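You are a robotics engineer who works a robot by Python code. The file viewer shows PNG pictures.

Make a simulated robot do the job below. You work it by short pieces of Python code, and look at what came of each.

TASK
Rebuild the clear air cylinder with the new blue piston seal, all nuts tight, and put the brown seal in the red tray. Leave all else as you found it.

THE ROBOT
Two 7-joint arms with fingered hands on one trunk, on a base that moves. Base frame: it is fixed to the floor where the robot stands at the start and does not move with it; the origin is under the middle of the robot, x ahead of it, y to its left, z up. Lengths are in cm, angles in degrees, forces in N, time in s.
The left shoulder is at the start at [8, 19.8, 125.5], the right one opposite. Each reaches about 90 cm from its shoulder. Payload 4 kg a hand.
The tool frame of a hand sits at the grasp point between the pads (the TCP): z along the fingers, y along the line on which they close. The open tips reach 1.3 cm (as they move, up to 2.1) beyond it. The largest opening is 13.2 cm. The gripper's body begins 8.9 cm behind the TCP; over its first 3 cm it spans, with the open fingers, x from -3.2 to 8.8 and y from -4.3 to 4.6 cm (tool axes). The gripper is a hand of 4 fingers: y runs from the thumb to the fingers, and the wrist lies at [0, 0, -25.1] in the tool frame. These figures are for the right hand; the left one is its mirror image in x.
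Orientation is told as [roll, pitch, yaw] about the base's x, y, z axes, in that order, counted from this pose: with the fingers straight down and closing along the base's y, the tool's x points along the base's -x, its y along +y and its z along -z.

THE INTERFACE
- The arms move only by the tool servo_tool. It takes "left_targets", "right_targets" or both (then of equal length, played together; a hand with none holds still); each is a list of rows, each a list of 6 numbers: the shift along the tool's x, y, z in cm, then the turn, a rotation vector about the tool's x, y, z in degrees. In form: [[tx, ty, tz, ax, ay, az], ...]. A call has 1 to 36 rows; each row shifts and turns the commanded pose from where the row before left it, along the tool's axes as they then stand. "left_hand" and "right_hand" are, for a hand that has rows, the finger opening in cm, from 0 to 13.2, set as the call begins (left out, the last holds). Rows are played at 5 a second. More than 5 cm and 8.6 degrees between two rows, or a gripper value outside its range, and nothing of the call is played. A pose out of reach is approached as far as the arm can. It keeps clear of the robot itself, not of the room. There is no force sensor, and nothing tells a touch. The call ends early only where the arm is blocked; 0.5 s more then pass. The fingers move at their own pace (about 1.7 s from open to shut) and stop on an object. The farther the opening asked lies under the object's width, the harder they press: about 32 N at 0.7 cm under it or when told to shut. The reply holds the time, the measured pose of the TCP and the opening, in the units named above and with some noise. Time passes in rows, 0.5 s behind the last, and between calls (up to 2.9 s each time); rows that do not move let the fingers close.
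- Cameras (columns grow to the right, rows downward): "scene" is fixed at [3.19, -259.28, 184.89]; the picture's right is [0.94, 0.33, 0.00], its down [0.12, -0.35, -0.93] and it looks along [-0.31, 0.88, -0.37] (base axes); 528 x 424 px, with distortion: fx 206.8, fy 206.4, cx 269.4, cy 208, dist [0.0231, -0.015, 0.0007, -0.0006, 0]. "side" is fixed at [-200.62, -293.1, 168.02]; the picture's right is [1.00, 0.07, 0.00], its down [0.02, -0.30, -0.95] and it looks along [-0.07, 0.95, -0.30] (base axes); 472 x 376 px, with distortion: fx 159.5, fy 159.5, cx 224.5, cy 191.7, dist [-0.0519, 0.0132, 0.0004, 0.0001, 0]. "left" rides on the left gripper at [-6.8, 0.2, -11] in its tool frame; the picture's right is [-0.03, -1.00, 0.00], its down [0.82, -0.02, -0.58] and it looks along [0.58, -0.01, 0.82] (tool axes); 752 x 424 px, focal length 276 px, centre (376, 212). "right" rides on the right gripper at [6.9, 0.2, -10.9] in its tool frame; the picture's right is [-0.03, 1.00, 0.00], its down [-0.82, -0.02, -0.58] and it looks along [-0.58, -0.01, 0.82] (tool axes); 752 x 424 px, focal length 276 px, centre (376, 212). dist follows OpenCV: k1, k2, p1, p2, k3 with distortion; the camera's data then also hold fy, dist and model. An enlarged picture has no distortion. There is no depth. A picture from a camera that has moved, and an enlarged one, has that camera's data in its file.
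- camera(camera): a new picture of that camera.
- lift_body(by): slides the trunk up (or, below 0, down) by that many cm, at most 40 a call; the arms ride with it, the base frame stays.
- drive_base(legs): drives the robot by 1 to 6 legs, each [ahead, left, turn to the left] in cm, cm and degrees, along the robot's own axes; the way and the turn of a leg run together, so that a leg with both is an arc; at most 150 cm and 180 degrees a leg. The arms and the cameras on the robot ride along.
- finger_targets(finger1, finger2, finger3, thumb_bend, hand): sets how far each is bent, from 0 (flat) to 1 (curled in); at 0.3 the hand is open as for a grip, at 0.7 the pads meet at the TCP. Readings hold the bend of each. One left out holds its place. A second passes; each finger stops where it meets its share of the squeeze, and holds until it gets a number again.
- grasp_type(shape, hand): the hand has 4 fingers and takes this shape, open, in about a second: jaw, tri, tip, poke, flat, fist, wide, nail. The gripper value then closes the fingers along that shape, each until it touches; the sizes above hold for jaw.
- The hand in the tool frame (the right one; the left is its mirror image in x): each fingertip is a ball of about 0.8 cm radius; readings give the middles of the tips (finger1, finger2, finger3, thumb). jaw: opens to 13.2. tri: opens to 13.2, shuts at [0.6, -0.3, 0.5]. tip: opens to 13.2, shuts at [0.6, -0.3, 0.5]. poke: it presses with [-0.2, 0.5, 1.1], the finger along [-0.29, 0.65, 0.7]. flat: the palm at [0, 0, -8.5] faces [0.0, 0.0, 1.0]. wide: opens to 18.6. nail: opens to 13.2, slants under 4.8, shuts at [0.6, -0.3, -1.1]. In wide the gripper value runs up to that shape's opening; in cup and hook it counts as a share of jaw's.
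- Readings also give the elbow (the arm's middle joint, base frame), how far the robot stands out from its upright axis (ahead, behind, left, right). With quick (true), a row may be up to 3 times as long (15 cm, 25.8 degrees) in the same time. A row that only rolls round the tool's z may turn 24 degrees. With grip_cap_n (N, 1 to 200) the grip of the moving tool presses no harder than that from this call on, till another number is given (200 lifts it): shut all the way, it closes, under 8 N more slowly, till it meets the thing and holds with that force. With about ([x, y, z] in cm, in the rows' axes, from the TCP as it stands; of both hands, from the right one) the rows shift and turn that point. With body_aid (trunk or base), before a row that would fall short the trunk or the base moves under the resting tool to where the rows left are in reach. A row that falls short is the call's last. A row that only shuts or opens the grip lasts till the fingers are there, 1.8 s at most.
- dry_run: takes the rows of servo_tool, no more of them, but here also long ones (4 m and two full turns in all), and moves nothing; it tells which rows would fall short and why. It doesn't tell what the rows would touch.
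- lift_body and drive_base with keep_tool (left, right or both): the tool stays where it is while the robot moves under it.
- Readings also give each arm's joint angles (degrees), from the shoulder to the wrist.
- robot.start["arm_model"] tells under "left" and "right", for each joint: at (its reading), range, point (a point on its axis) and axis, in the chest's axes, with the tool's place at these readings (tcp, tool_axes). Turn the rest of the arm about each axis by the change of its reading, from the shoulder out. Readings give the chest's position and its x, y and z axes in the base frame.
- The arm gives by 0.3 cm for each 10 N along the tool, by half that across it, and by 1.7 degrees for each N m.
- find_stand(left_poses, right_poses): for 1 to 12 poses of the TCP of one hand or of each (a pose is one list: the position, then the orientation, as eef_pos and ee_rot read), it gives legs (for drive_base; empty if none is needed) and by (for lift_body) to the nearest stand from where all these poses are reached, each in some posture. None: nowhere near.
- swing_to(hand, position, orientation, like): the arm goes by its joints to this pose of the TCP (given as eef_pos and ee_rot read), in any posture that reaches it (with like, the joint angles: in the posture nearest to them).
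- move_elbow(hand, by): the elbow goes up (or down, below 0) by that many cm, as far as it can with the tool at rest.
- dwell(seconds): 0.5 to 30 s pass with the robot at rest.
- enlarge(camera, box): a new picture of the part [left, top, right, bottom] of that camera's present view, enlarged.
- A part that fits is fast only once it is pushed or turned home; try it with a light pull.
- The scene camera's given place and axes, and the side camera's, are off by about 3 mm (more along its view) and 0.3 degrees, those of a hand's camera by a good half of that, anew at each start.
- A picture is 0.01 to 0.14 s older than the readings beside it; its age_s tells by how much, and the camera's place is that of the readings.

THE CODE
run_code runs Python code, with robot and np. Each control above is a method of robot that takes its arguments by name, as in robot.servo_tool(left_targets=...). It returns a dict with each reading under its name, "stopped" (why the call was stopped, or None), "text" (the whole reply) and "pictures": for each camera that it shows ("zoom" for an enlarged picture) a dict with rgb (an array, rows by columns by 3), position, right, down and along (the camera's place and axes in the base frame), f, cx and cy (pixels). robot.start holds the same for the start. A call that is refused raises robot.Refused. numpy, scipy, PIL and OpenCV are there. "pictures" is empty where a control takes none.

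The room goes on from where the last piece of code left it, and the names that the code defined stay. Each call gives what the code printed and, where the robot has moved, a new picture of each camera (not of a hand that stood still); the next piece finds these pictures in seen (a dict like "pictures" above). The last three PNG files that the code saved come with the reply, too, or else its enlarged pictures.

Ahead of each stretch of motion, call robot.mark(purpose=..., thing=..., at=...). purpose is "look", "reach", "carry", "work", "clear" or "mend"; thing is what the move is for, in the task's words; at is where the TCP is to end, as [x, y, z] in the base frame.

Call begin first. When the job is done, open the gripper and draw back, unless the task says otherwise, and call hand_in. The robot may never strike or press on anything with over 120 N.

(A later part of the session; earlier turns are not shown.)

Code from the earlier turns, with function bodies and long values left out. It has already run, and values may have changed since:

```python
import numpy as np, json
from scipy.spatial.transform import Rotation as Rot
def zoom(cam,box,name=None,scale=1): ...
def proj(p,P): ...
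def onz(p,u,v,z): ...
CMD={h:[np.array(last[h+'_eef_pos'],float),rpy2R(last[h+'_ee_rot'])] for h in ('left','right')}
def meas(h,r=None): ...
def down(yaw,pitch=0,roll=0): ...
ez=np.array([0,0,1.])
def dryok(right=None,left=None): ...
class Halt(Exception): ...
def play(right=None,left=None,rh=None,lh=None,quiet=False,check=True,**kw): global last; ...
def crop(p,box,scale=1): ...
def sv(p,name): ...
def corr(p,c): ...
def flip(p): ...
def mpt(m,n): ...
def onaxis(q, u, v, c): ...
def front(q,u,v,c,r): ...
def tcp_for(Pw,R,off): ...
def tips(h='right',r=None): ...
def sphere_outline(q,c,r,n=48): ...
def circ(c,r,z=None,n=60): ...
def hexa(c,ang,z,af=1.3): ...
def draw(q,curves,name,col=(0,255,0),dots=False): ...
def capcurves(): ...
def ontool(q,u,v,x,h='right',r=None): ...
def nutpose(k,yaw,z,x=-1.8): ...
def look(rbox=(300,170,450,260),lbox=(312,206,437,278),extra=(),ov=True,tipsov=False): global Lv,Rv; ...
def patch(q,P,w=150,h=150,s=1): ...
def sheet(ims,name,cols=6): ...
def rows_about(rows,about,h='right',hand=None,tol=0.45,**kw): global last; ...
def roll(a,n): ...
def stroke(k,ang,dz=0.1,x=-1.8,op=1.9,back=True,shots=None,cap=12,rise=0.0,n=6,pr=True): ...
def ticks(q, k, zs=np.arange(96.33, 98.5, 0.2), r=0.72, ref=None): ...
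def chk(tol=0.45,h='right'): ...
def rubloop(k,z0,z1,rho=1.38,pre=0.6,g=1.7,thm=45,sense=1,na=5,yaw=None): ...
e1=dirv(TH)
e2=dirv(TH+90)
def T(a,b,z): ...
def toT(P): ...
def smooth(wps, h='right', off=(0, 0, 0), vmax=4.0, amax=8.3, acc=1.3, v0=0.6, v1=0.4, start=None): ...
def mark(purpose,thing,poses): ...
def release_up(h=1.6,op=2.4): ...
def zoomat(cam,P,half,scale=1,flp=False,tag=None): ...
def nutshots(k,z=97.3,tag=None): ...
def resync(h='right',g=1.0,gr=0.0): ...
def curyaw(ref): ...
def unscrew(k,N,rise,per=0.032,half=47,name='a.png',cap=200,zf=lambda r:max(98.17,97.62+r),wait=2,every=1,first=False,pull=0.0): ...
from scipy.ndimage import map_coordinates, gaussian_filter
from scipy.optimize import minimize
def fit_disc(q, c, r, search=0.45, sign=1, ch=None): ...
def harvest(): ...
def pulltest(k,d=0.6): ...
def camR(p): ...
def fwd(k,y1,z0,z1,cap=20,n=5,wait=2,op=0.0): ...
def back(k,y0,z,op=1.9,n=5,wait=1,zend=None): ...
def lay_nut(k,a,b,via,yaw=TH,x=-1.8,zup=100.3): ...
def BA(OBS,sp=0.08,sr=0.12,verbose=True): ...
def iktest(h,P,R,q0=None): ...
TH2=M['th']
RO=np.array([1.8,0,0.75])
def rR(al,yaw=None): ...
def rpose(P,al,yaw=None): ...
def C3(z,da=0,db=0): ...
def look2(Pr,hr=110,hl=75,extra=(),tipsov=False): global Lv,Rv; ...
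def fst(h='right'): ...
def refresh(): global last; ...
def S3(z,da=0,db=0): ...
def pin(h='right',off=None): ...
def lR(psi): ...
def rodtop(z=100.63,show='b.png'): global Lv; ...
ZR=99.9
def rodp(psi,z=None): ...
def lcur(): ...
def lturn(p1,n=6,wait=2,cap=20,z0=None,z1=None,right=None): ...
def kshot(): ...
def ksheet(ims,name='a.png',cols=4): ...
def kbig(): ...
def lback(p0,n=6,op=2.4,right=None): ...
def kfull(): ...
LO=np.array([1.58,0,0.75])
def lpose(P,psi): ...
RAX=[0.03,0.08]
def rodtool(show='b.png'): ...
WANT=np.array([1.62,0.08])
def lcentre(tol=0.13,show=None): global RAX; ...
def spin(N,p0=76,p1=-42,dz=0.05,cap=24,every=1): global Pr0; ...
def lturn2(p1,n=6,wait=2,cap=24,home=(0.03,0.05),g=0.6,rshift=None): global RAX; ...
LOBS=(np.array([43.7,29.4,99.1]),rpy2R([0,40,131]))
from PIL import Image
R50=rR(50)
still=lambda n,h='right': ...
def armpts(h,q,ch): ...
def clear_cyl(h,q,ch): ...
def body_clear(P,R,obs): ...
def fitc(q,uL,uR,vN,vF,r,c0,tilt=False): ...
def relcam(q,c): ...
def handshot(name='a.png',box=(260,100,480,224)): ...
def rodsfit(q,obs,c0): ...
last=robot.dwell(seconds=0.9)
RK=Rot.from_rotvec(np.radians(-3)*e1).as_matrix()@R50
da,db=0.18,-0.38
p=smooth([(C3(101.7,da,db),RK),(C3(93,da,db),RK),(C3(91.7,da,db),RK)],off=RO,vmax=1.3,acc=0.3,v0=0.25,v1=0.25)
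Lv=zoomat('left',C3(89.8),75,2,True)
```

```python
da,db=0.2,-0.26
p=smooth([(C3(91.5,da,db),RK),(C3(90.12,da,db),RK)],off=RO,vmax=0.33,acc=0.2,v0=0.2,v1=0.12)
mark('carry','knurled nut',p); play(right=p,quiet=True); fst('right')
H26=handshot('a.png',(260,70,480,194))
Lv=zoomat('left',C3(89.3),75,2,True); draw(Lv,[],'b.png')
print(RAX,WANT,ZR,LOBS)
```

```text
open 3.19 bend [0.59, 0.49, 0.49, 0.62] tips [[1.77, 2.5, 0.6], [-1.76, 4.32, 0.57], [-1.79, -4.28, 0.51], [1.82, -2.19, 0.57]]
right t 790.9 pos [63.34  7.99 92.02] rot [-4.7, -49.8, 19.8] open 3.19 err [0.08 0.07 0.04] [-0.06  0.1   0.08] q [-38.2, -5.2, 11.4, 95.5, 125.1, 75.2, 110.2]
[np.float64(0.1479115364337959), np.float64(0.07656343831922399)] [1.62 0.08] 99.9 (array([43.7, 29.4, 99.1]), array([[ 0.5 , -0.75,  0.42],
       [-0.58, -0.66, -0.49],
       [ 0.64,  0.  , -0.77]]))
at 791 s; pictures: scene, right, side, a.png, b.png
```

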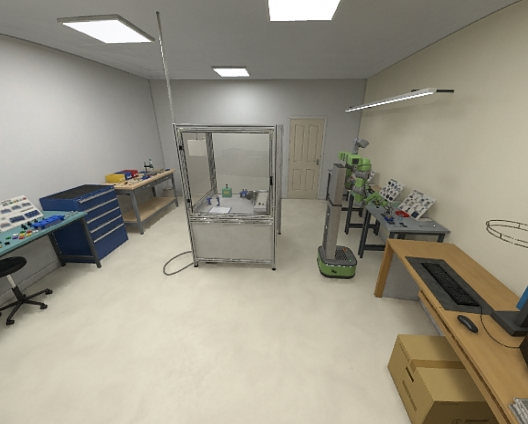

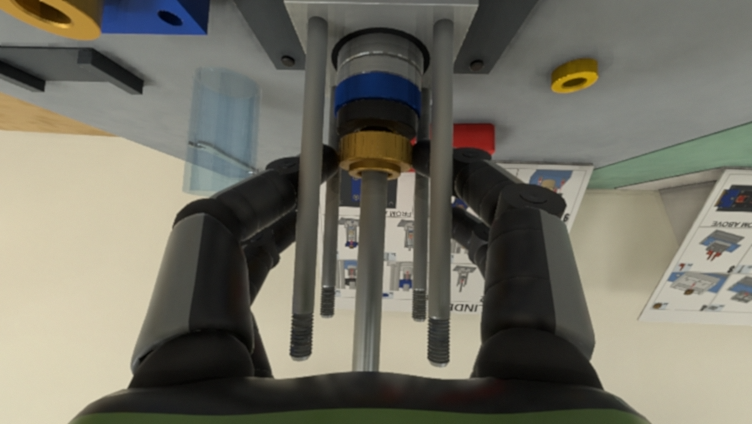

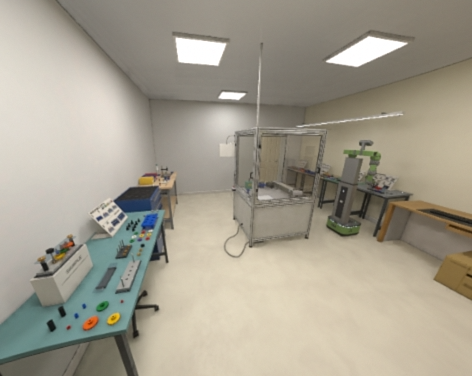

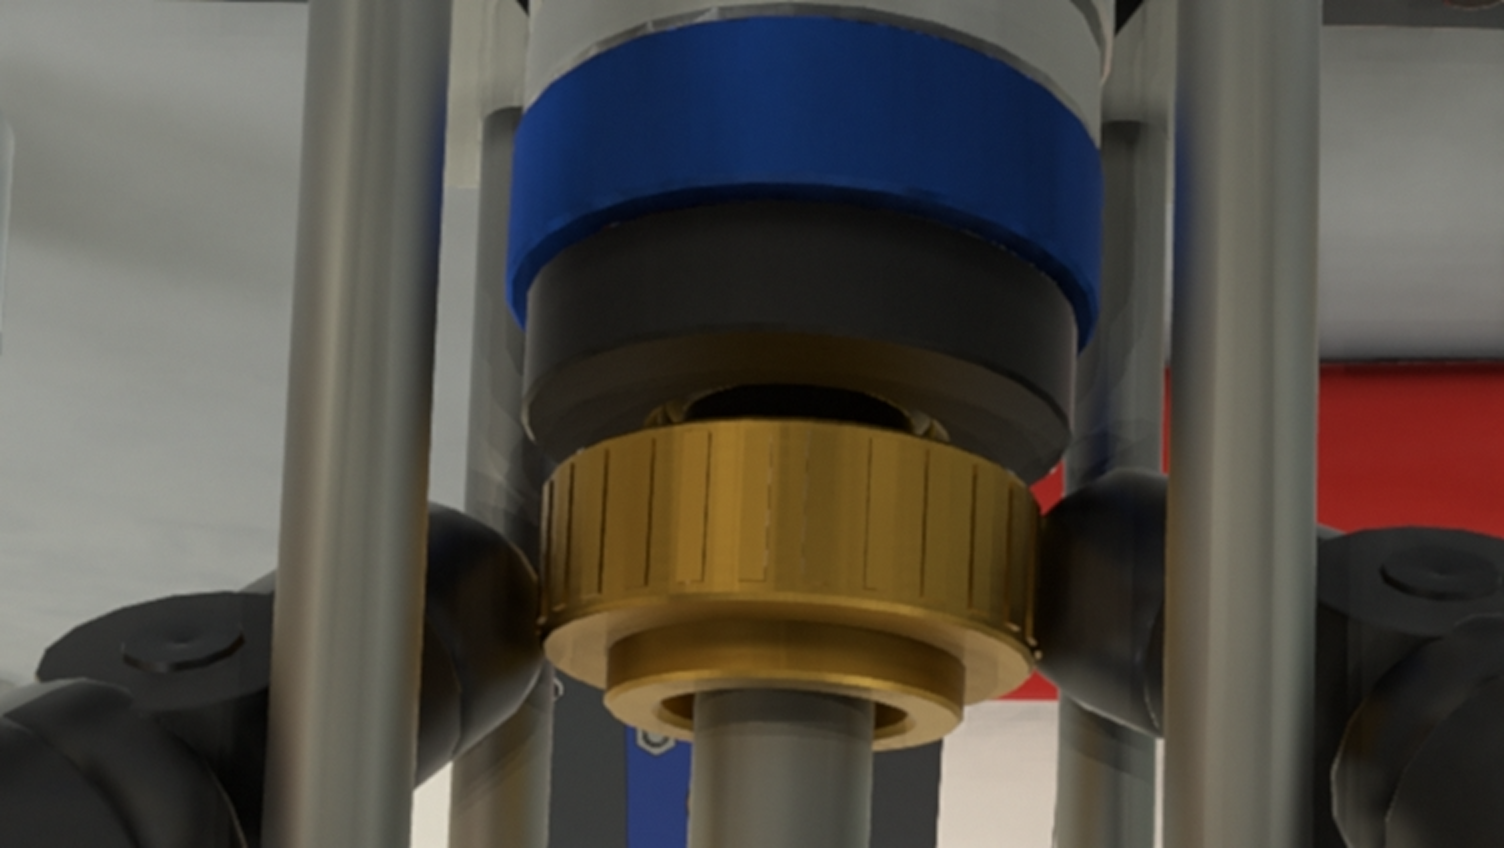

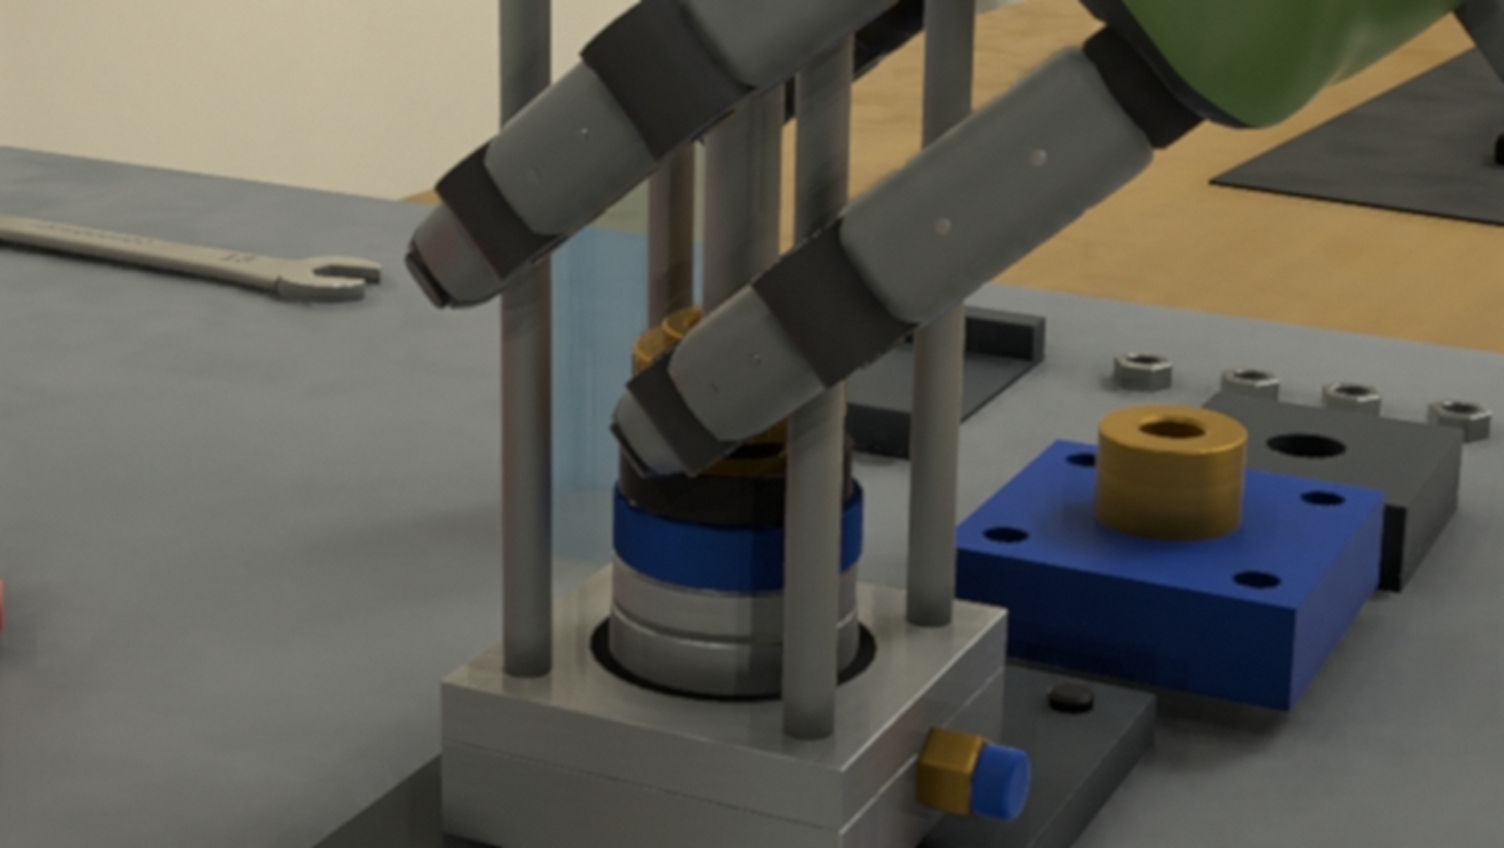

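```python
resync('left',0.5)
p=smooth([(T(7,55,104),down(TH2+105,25)),(T(13,44,106.5),down(TH2+80,5)),(C3(105,0.2,1.5),lR(45)),(C3(102.8,0.05,0.05),lR(-5))],h='left',off=RO,vmax=4.0)
print(len(p))
mark('reach','piston rod',p); play(left=p,lh=2.8)
print(last['left_fingertips'],rodtool())
```

```text
20
left t 795.4 pos [ 64.45   8.18 103.5 ] rot [0.2, 0.2, 11.2] open 2.78 err [ 0.19 -0.09 -0.05] [0.16 0.23 0.08] q [-21.8, 12.6, 74.3, 17.2, 131.9, 131.3, -120.9]
[[-1.85, 2.24, 0.48], [1.8, 2.17, 0.48], [1.83, -2.08, 0.51], [-1.84, -2.18, 0.49]] (array([ 0.11, -0.1 ]), array([ 1.88, -0.03,  2.88]))
at 795 s; pictures: scene, left, side, b.png
```

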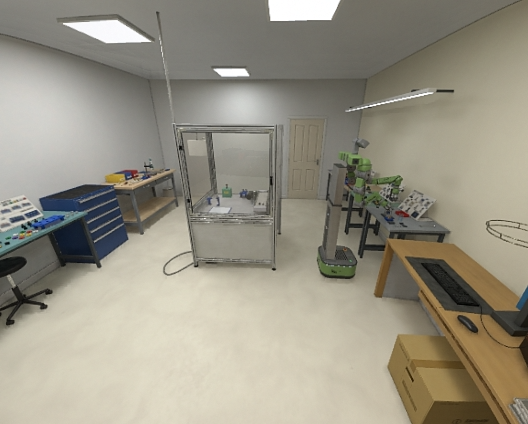

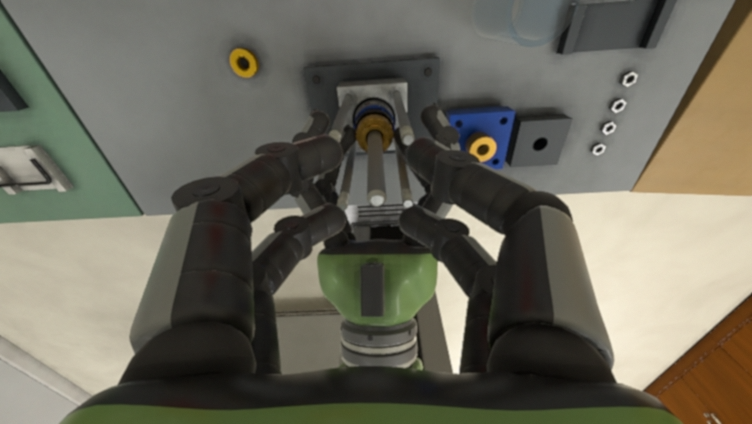

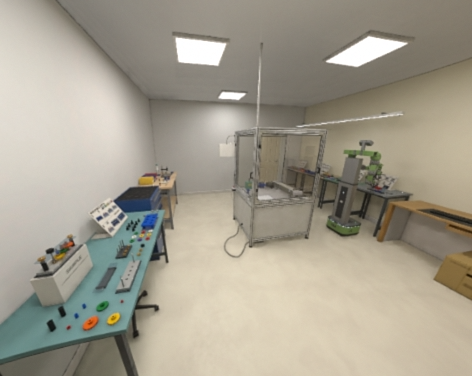

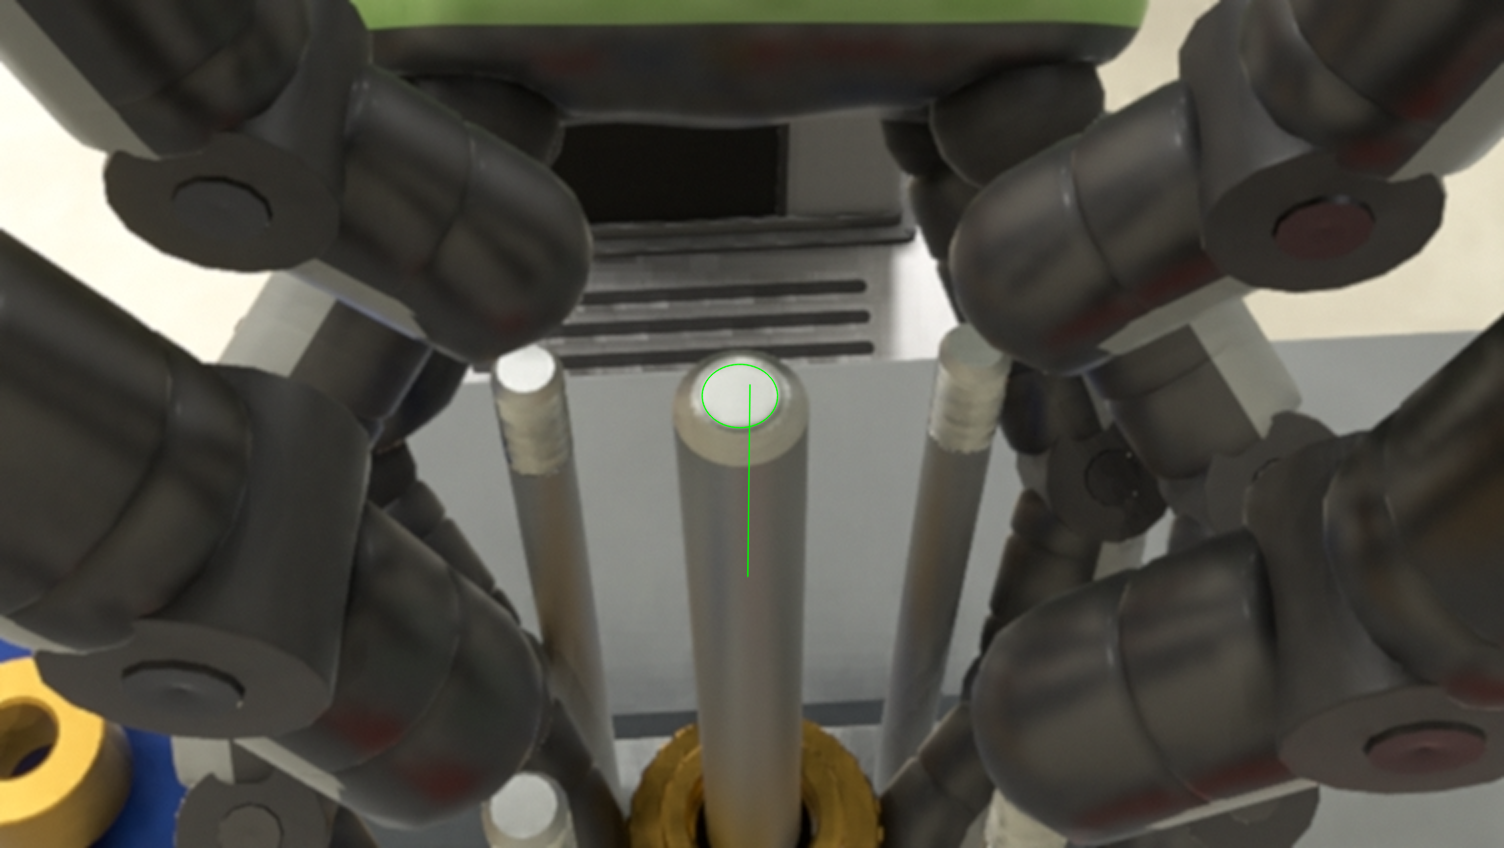

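```python
RAX=[0.01,-0.04]
p=smooth([(C3(101.3,*RAX),lR(-28)),(C3(ZR,*RAX),lR(-42))],h='left',off=LO,vmax=4.0)
KP=dict(z=90.12,roll=-3.0,da=0.2,db=-0.26)
def kpose():
    R=Rot.from_rotvec(np.radians(KP['roll'])*e1).as_matrix()@R50
    return tcp_for(C3(KP['z'],KP['da'],KP['db']),R,RO),R
KP.update(z=90.06,roll=-2.6,db=-0.2)
mark('reach','piston rod',p); play(left=p,right=[kpose()])
def kshot(): 
    z=zoom('right',[300,72,450,182],None,1); return Image.fromarray(z['rgb']).resize((500,int(500*z['rgb'].shape[0]/z['rgb'].shape[1])),Image.LANCZOS)
def kshot():
    z=zoom('right',[280,76,470,183],None,2); im=Image.fromarray(z['rgb']); return im.crop((392,0,1132,848)).resize((493,565),Image.LANCZOS)
def tight(N,dz=-0.045,cap=24,p0=-42,p1=76,droll=0.4):
    ims=[]
    for i in range(N):
        c=lcentre(tol=0.17)
        robot.mark(purpose='work',thing='knurled nut',at=[round(float(v),2) for v in rodp(p1)[0]])
        r=lturn2(p1,cap=cap)
        ims.append(kshot())
        KP['z']+=dz; KP['roll']=min(0,KP['roll']+droll); KP['db']=min(-0.1,KP['db']+0.03)
        b=lback(p0,right=[kpose()] if dz else None)
        print(i,c[0],c[1],r,b,last['right_opening'],last['right_bend'],(meas('right')[0]-CMD['right'][0]).round(2))
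        if r[1]<1.6: print('slipped'); break
    return ims
ims=[kshot()]+tight(2)
ksheet(ims,'a.png',3); print(rodtool())
```

```text
right t 797.9 pos [63.31  7.84 91.92] rot [-3.8, -49.9, 19.1] open 3.25 err [ 0.06 -0.12  0.  ] [0.13 0.09 0.07] q [-38.2, -5.4, 11.6, 96.0, 125.5, 75.4, 110.2]
left t 797.9 pos [ 63.81   7.14 100.58] rot [-0.1, 0.1, -25.5] open 2.78 err [-0.1   0.01 -0.07] [-0.05  0.13  0.38] q [-23.0, 10.2, 75.2, 14.9, 136.3, 124.9, -152.5]
0 [-0.38  0.77] [1.89 0.08 0.04] (array([ 0.05, -0.18,  0.13]), 0.92) (array([-0.03,  0.18,  0.03]), 2.34) 3.19 [0.59, 0.49, 0.49, 0.6] [ 0.1  -0.08 -0.13]
slipped
(array([-0.34,  0.72]), array([1.95, 0.03, 0.06]))
at 804 s; pictures: scene, left, side, a.png, b.png
```

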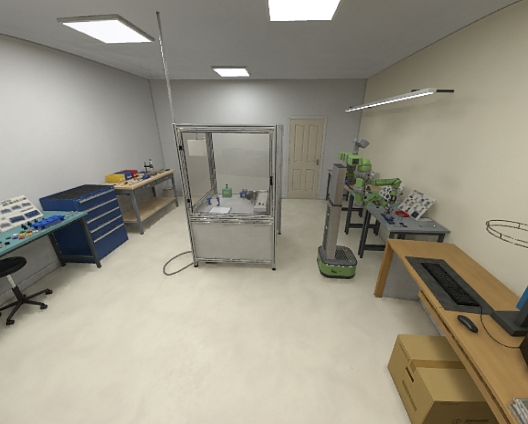

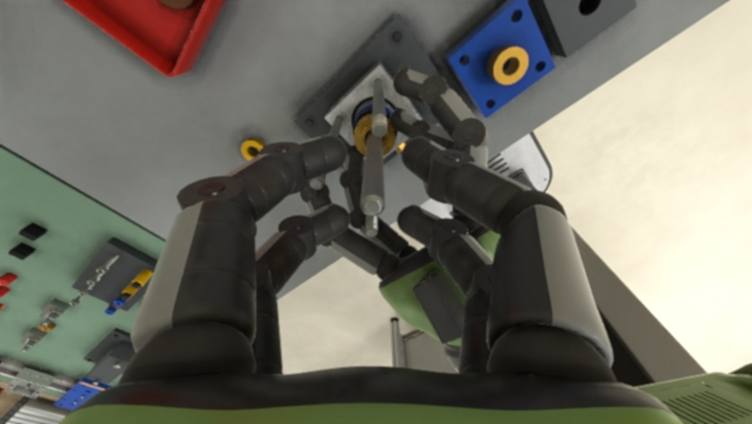

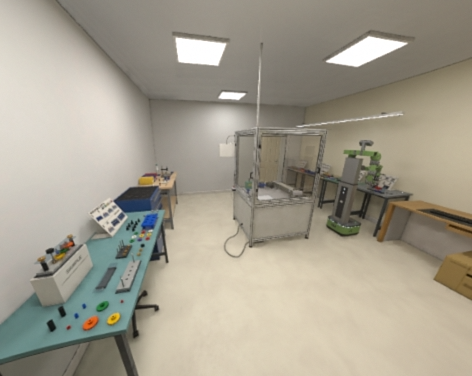

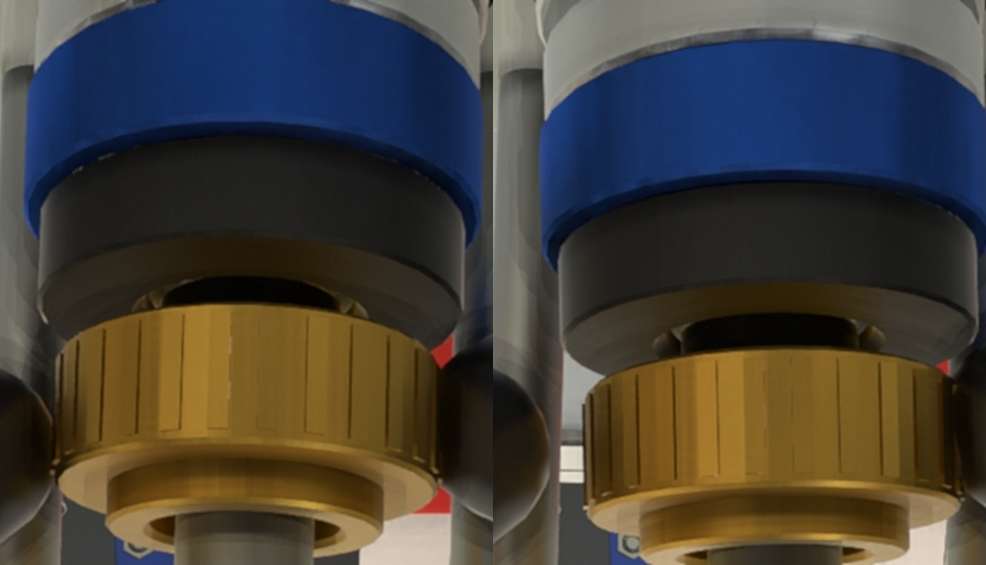

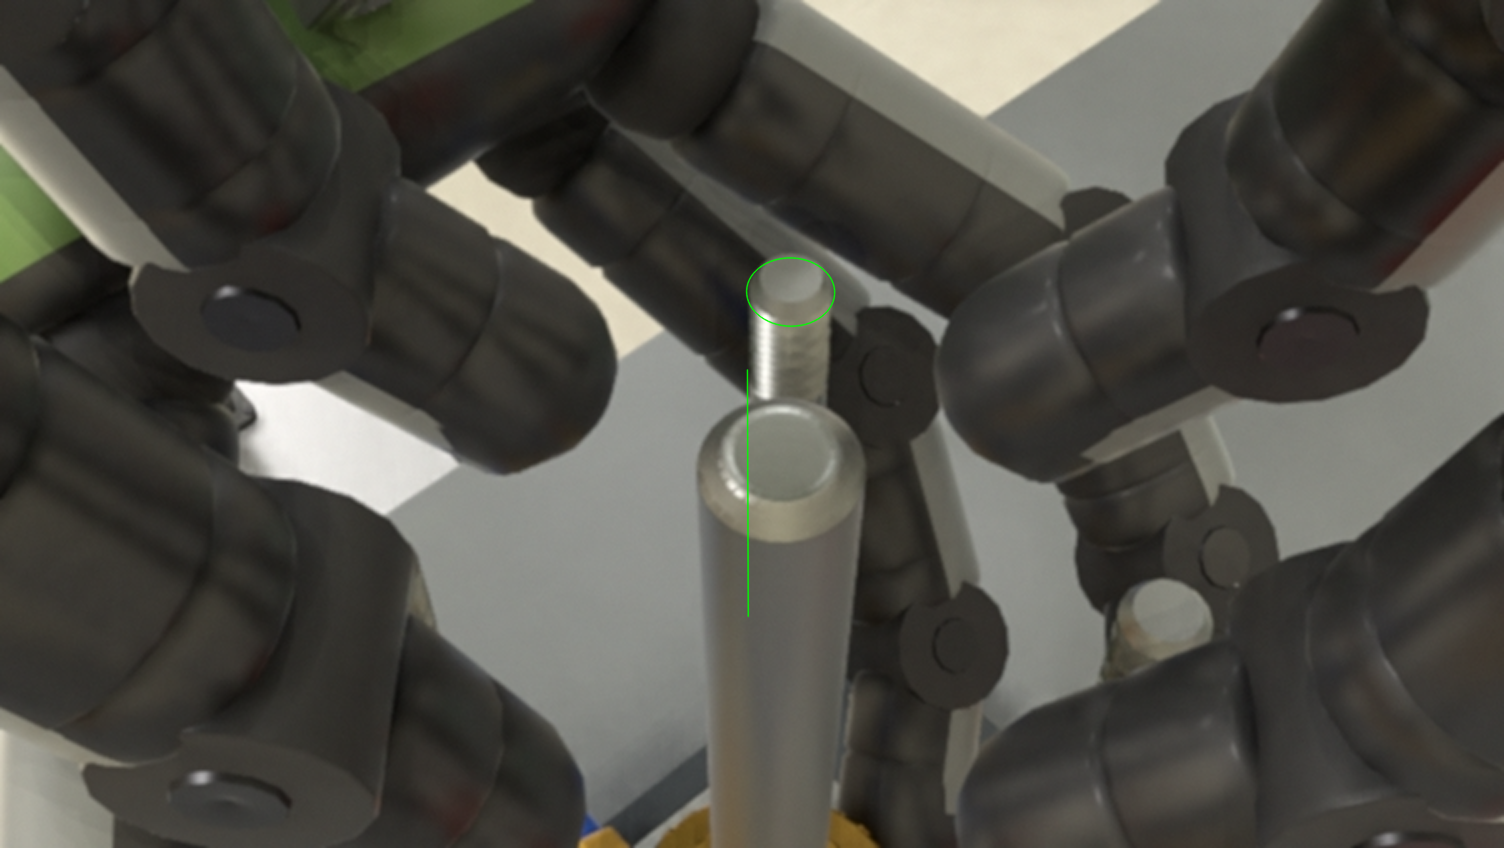

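```python
Pt=onz(Lv,781,454,100.63); d=Pt-C3(100.63); print('rod top',round(d@e1,2),round(d@e2,2), RAX)
P,R=meas('left'); print((R.T@(Pt-P)).round(2))
H27=handshot('a.png',(260,40,480,164)); fst('right')
q=robot.camera(camera='right')['pictures']['right']; Image.fromarray(q['rgb']).resize((1504,848),Image.LANCZOS).save('c.png')
```

```text
rod top 0.72 -0.31 [np.float64(-0.10083481420851795), np.float64(0.2656497733326197)]
[ 0.48 -0.01  0.05]
open 3.19 bend [0.59, 0.49, 0.49, 0.6] tips [[1.83, 2.52, 0.66], [-1.76, 4.32, 0.57], [-1.79, -4.28, 0.51], [1.75, -2.18, 0.41]]
right t 803.5 pos [63.34  7.9  91.74] rot [-3.0, -49.8, 18.5] open 3.19 err [ 0.1  -0.08 -0.13] [0.21 0.23 0.08] q [-38.0, -5.2, 10.8, 96.3, 126.2, 74.8, 110.5]
at 804 s; pictures: a.png, c.png
```

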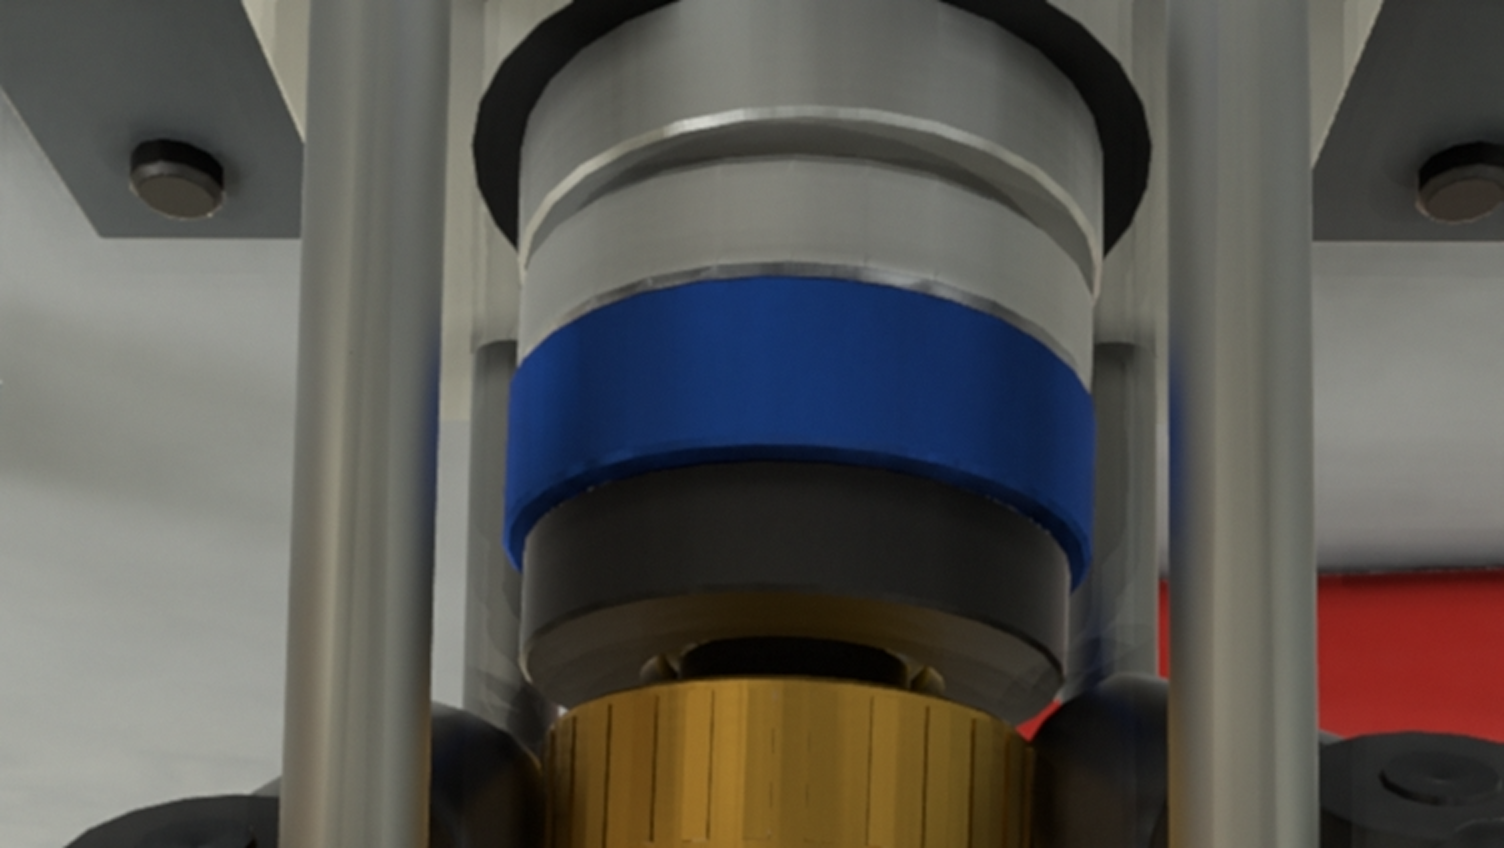

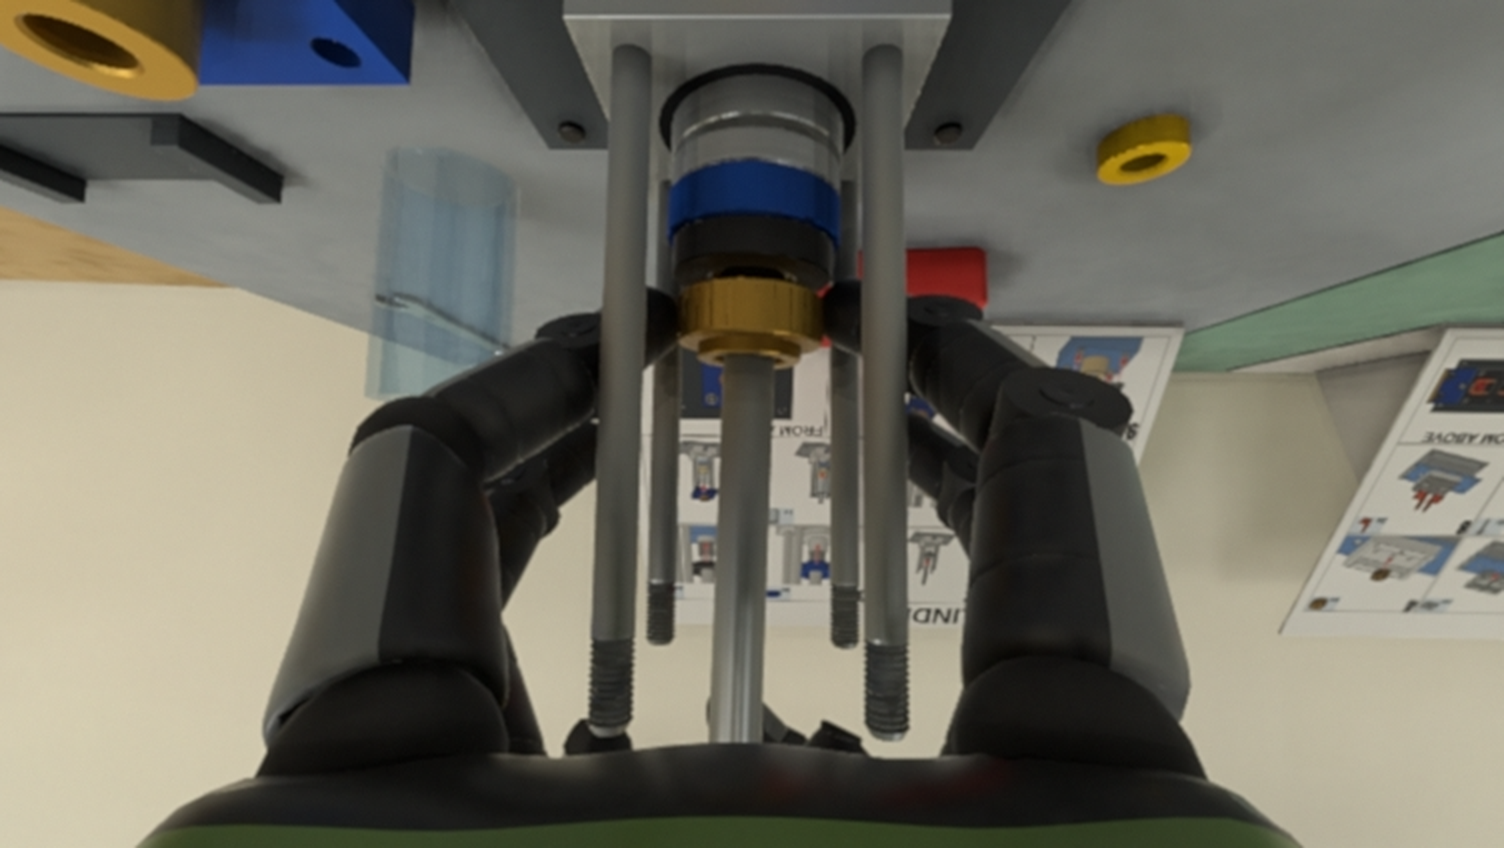

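```python
def rodtop(z=100.63,show='b.png'):
    global Lv
    Lv=zoomat('left',C3(100),110,2,True)
    g=gaussian_filter(Lv['rgb'].astype(float).mean(2),1.6); gy,gx=np.gradient(g)
    cam=np.array(Lv['position'])
    def curves(d):
        top=C3(z,*d); ax=top-C3(86.1); ax/=np.linalg.norm(ax)
        v=cam-top; v-=ax*(v@ax); v/=np.linalg.norm(v); s=np.cross(ax,v)
        t=np.linspace(0,2*np.pi,41); c1=top+0.36*(np.outer(np.cos(t),v)+np.outer(np.sin(t),s))
        t=np.linspace(-2.0,2.0,33); c2=top-0.23*ax+0.595*(np.outer(np.cos(t),v)+np.outer(np.sin(t),s))
        L=np.linspace(0.3,2.6,14)
        return [c1,c2,top+0.595*s-np.outer(L,ax),top-0.595*s-np.outer(L,ax)]
    def sc(d):
        tot=0
        for c,w in zip(curves(d),(0.8,1.4,0.5,0.5)):
            uv=proj(Lv,c); tg=np.gradient(uv,axis=0); n=np.c_[tg[:,1],-tg[:,0]]; n/=np.linalg.norm(n,axis=1)[:,None]
            v=map_coordinates(gx,uv[:,::-1].T,order=1,mode='nearest')*n[:,0]+map_coordinates(gy,uv[:,::-1].T,order=1,mode='nearest')*n[:,1]
            tot+=w*np.mean(np.tanh(np.abs(v)/3.0))
        return tot/3.2
    gr=np.arange(-1.08,1.09,0.04); best=max((sc((i,j)),i,j) for i in gr for j in gr if i*i+j*j<1.25)
    o=minimize(lambda d:-sc(d),best[1:],method='Nelder-Mead',options=dict(xatol=.003,initial_simplex=np.array(best[1:])+np.array([[0,0],[.02,0],[0,.02]])))
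    if show: draw(Lv,curves(o.x),show)
    return o.x.round(2),round(-o.fun,2)
import time; t0=time.time(); print(rodtop(), time.time()-t0)
```

```text
(array([ 0.72, -0.28]), np.float64(0.74)) 1.9533870220184326
at 804 s; pictures: b.png
```

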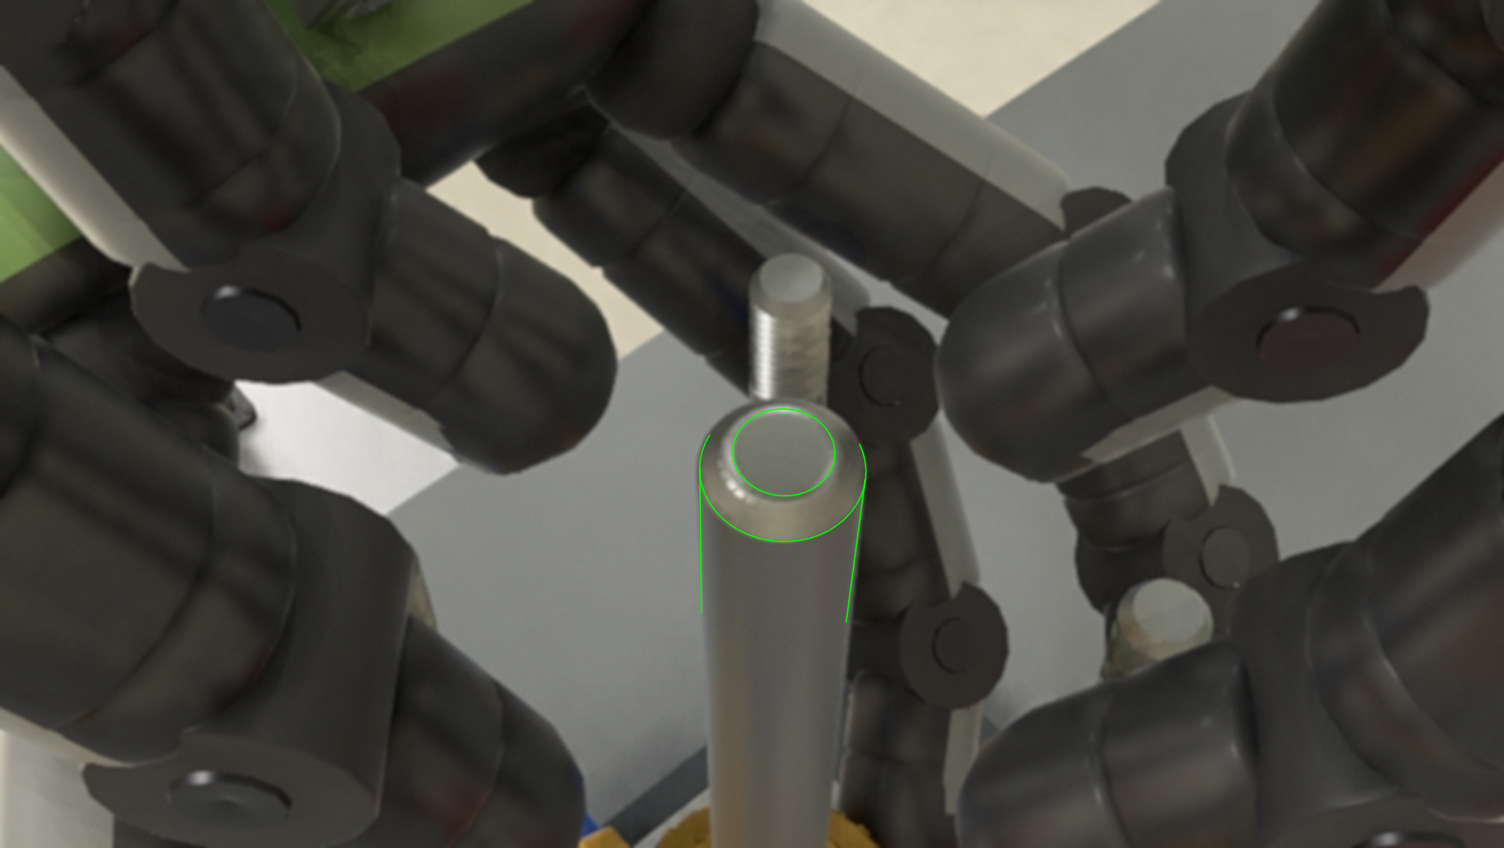

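```python
d,t=rodtool(None); w=CMD['left'][1]@np.r_[t[:2]-WANT,0]; RAX=[RAX[0]+w@e1,RAX[1]+w@e2]; print(RAX)
p=smooth([(C3(ZR,*RAX),lR(-42))],h='left',off=LO,vmax=0.8)
mark('mend','piston rod',p); play(left=p,quiet=True,check=False)
print(rodtool(None))
robot.mark(purpose='work',thing='knurled nut',at=[round(float(v),2) for v in rodp(76)[0]])
r=lturn2(76,cap=24,g=1.0,home=(0.03,0.0)); print(r); ims=[kshot()]
print(rodtool('b.png')); fst('right'); ksheet(ims,'a.png',3)
```

```text
[np.float64(0.6821160512792438), np.float64(-0.5382705848073925)]
(array([ 0.65, -0.37]), array([1.65, 0.15, 0.12]))
(array([ 0.03,  0.12, -0.09]), 2.18)
(array([-0.12,  0.12]), array([ 1.62,  0.21, -0.07]))
open 3.06 bend [0.59, 0.49, 0.49, 0.62] tips [[1.83, 2.52, 0.66], [-1.76, 4.32, 0.57], [-1.79, -4.28, 0.51], [1.88, -2.07, 0.46]]
right t 807.1 pos [63.34  7.88 91.74] rot [-3.0, -49.8, 18.5] open 3.06 err [ 0.1  -0.1  -0.13] [0.21 0.23 0.08] q [-37.9, -5.3, 10.8, 96.4, 126.3, 74.8, 110.4]
at 807 s; pictures: scene, left, side, b.png, a.png
```

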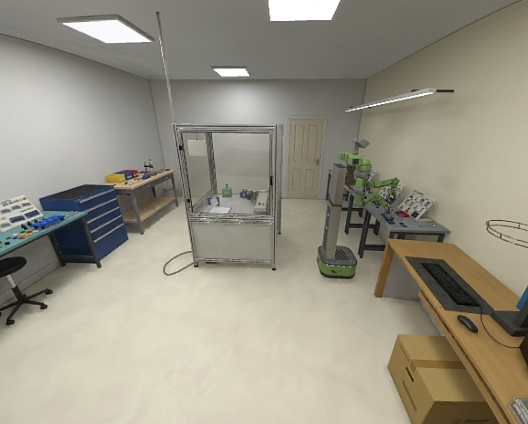

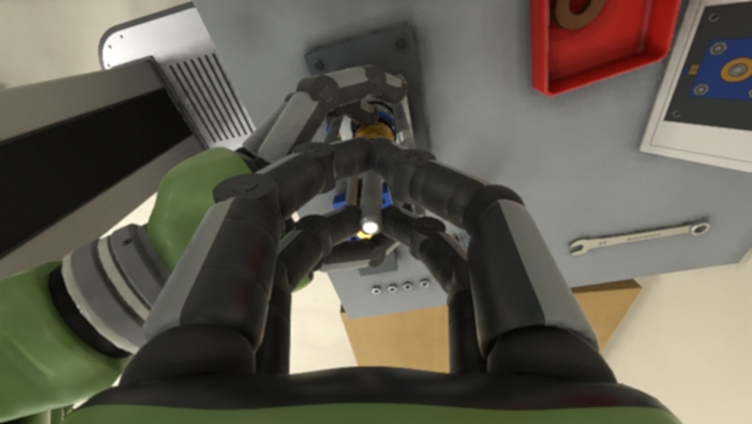

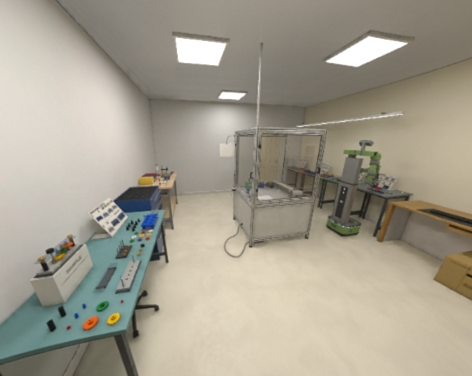

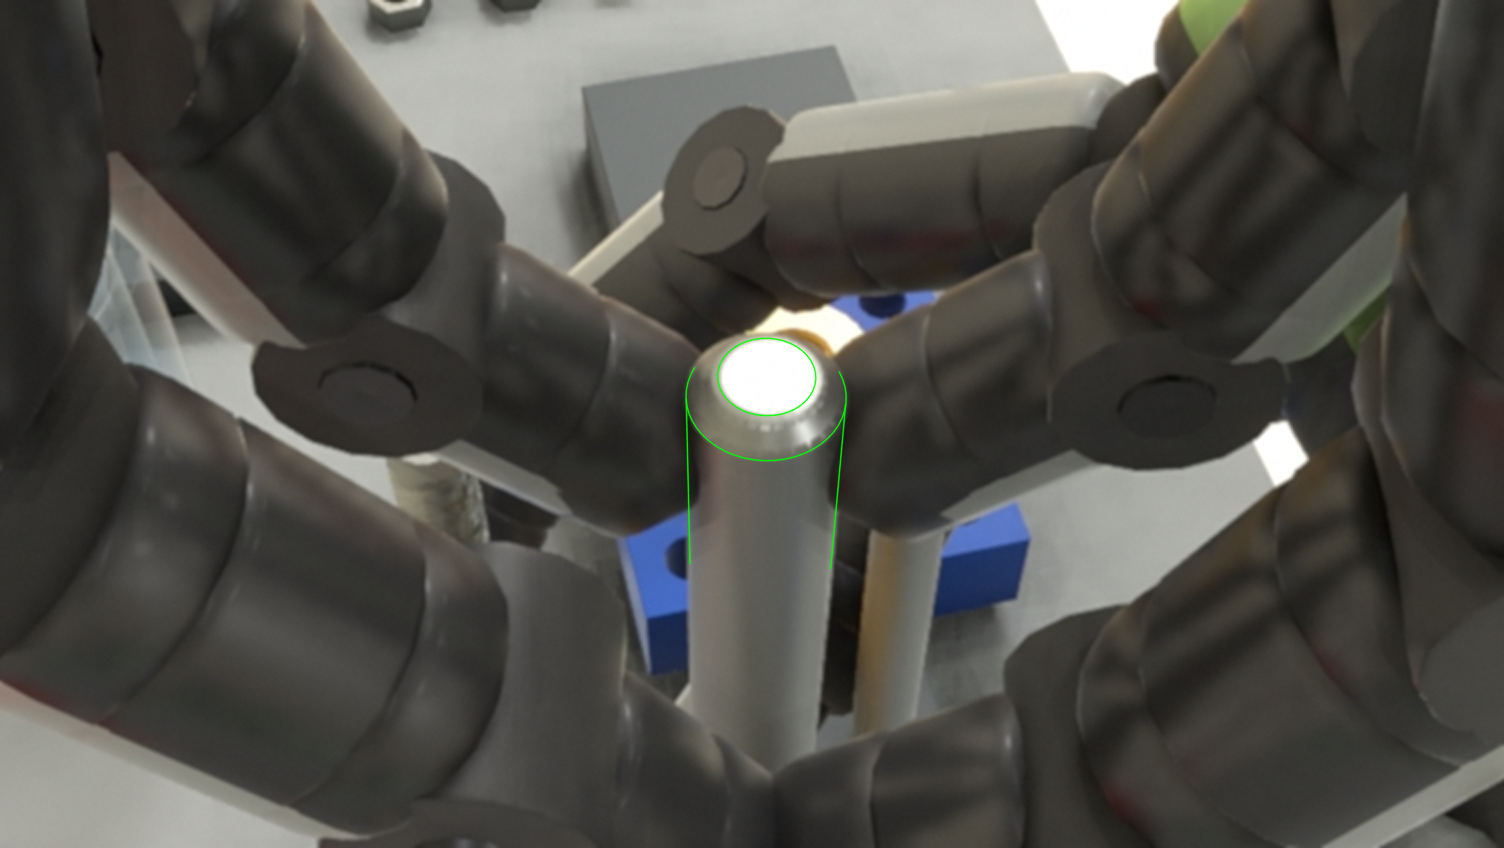

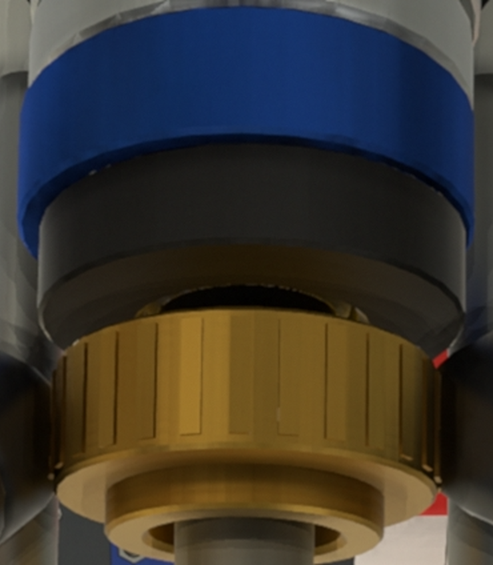

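```python
def kgap(im):
    a=np.asarray(im).astype(float); out=[]
    for x0 in range(205,300,10):
        c=a[:,x0:x0+10].mean(1); bl=c[:,2]-c[:,0]; gd=c[:,0]-c[:,2]
        ib=np.argmax(bl); yb=ib+np.argmax(bl[ib:]<0.3*bl[max(ib,0):ib+60].mean())
        y0=np.argmax(bl>0.5*bl.max())
        gg=gaussian_filter(c[:,0],1.0); d=np.diff(gg); lo=yb+85; yn=lo+np.argmax(d[lo:lo+130])
        out.append((y0,yb,yn))
    o=np.array(out); return [int(o[:,i].min()) for i in range(3)],round(float(np.mean(o[:,2]-o[:,1])),1)
print(kgap(ims[0]))
def tight(N,dz=-0.045,cap=24,p0=-42,p1=76,droll=0.4,home=(0.08,0.0)):
    ims=[]
    for i in range(N):
        KP['z']+=dz; KP['roll']=min(0,KP['roll']+droll); KP['db']=min(-0.1,KP['db']+0.03)
        robot.mark(purpose='work',thing='knurled nut',at=[round(float(v),2) for v in rodp(p1)[0]])
        b=lback(p0,right=[kpose()] if dz else None)
        c=lcentre(tol=0.17)
        r=lturn2(p1,cap=cap,home=home)
        ims.append(kshot())
        print(i,c[0],c[1],r,last['right_opening'],last['right_bend'],(meas('right')[0]-CMD['right'][0]).round(2),kgap(ims[-1]))
        if r[1]<1.6: print('slipped'); break
    return ims
ims+=tight(3); ksheet(ims,'a.png',4); print(KP)
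```

```text
([6, 138, 309], 170.3)
0 [ 0.05 -0.09] [ 1.56  0.01 -0.1 ] (array([-0.02, -0.03,  0.05]), 1.33) 3.31 [0.59, 0.49, 0.49, 0.62] [ 0.08  0.08 -0.14] ([43, 180, 341], 160.6)
slipped
{'z': 89.97, 'roll': -1.8000000000000003, 'da': 0.2, 'db': -0.14}
at 813 s; pictures: scene, side, a.png
```

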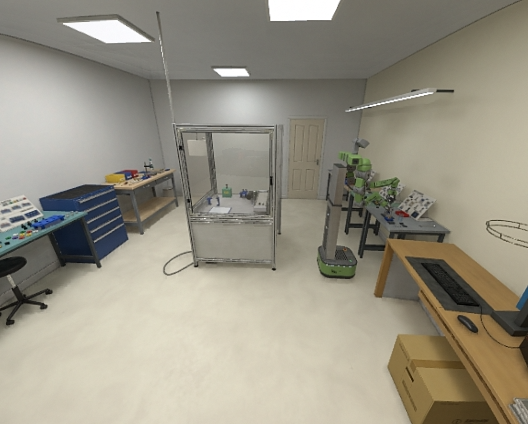

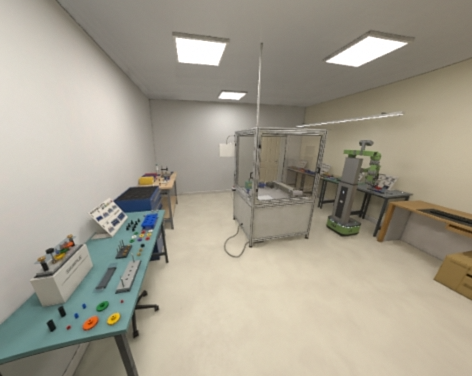

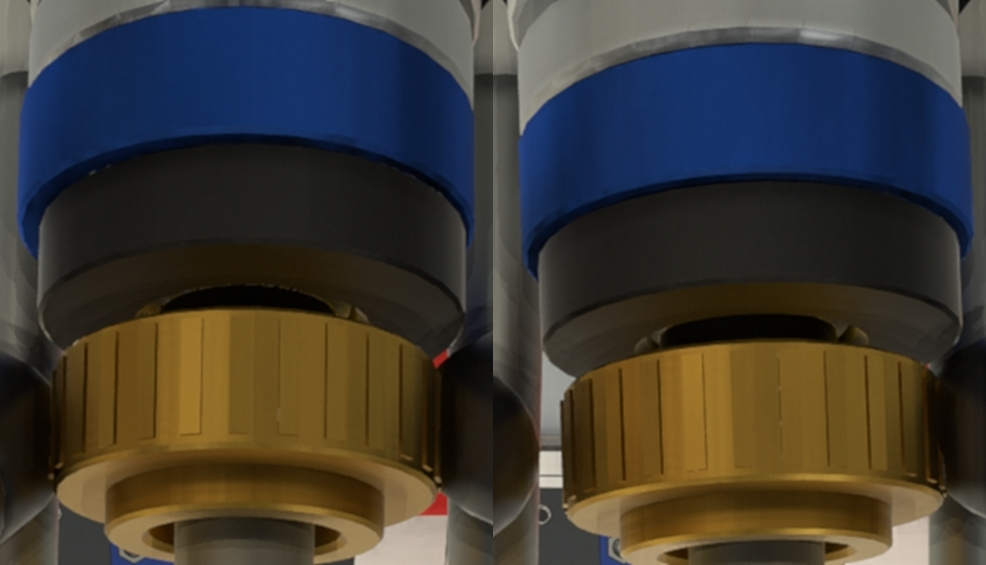

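```python
print(rodtool('b.png')); fst('left'); fst('right'); print(RAX,lcur())
H27=handshot('a.png',(260,60,480,184))
```

```text
(array([0.88, 0.68]), array([ 0.69, -0.65,  0.07]))
open 0.0 bend [0.7, 0.7, 0.71, 0.7] tips [[-1.76, 0.66, 0.6], [1.76, 0.74, 0.44], [1.81, -0.59, 0.48], [-1.77, -0.64, 0.5]]
left t 812.9 pos [ 62.44   9.42 100.7 ] rot [0.2, -0.1, 92.2] open 0.0 err [-0.02 -0.03  0.05] [0.09 0.2  0.08] q [-20.6, 6.9, 62.2, 40.2, 125.4, 140.8, -47.8]
open 3.31 bend [0.59, 0.49, 0.49, 0.62] tips [[1.8, 2.66, 0.76], [-1.76, 4.32, 0.57], [-1.79, -4.28, 0.51], [1.75, -2.24, 0.48]]
right t 812.9 pos [63.32  8.08 91.69] rot [-2.9, -49.8, 18.5] open 3.31 err [ 0.08  0.08 -0.14] [-0.12  0.14  0.16] q [-38.1, -4.7, 10.0, 96.2, 126.1, 74.6, 110.9]
[np.float64(0.06000000000000001), np.float64(0.0)] 76.0
at 813 s; pictures: b.png, a.png
```

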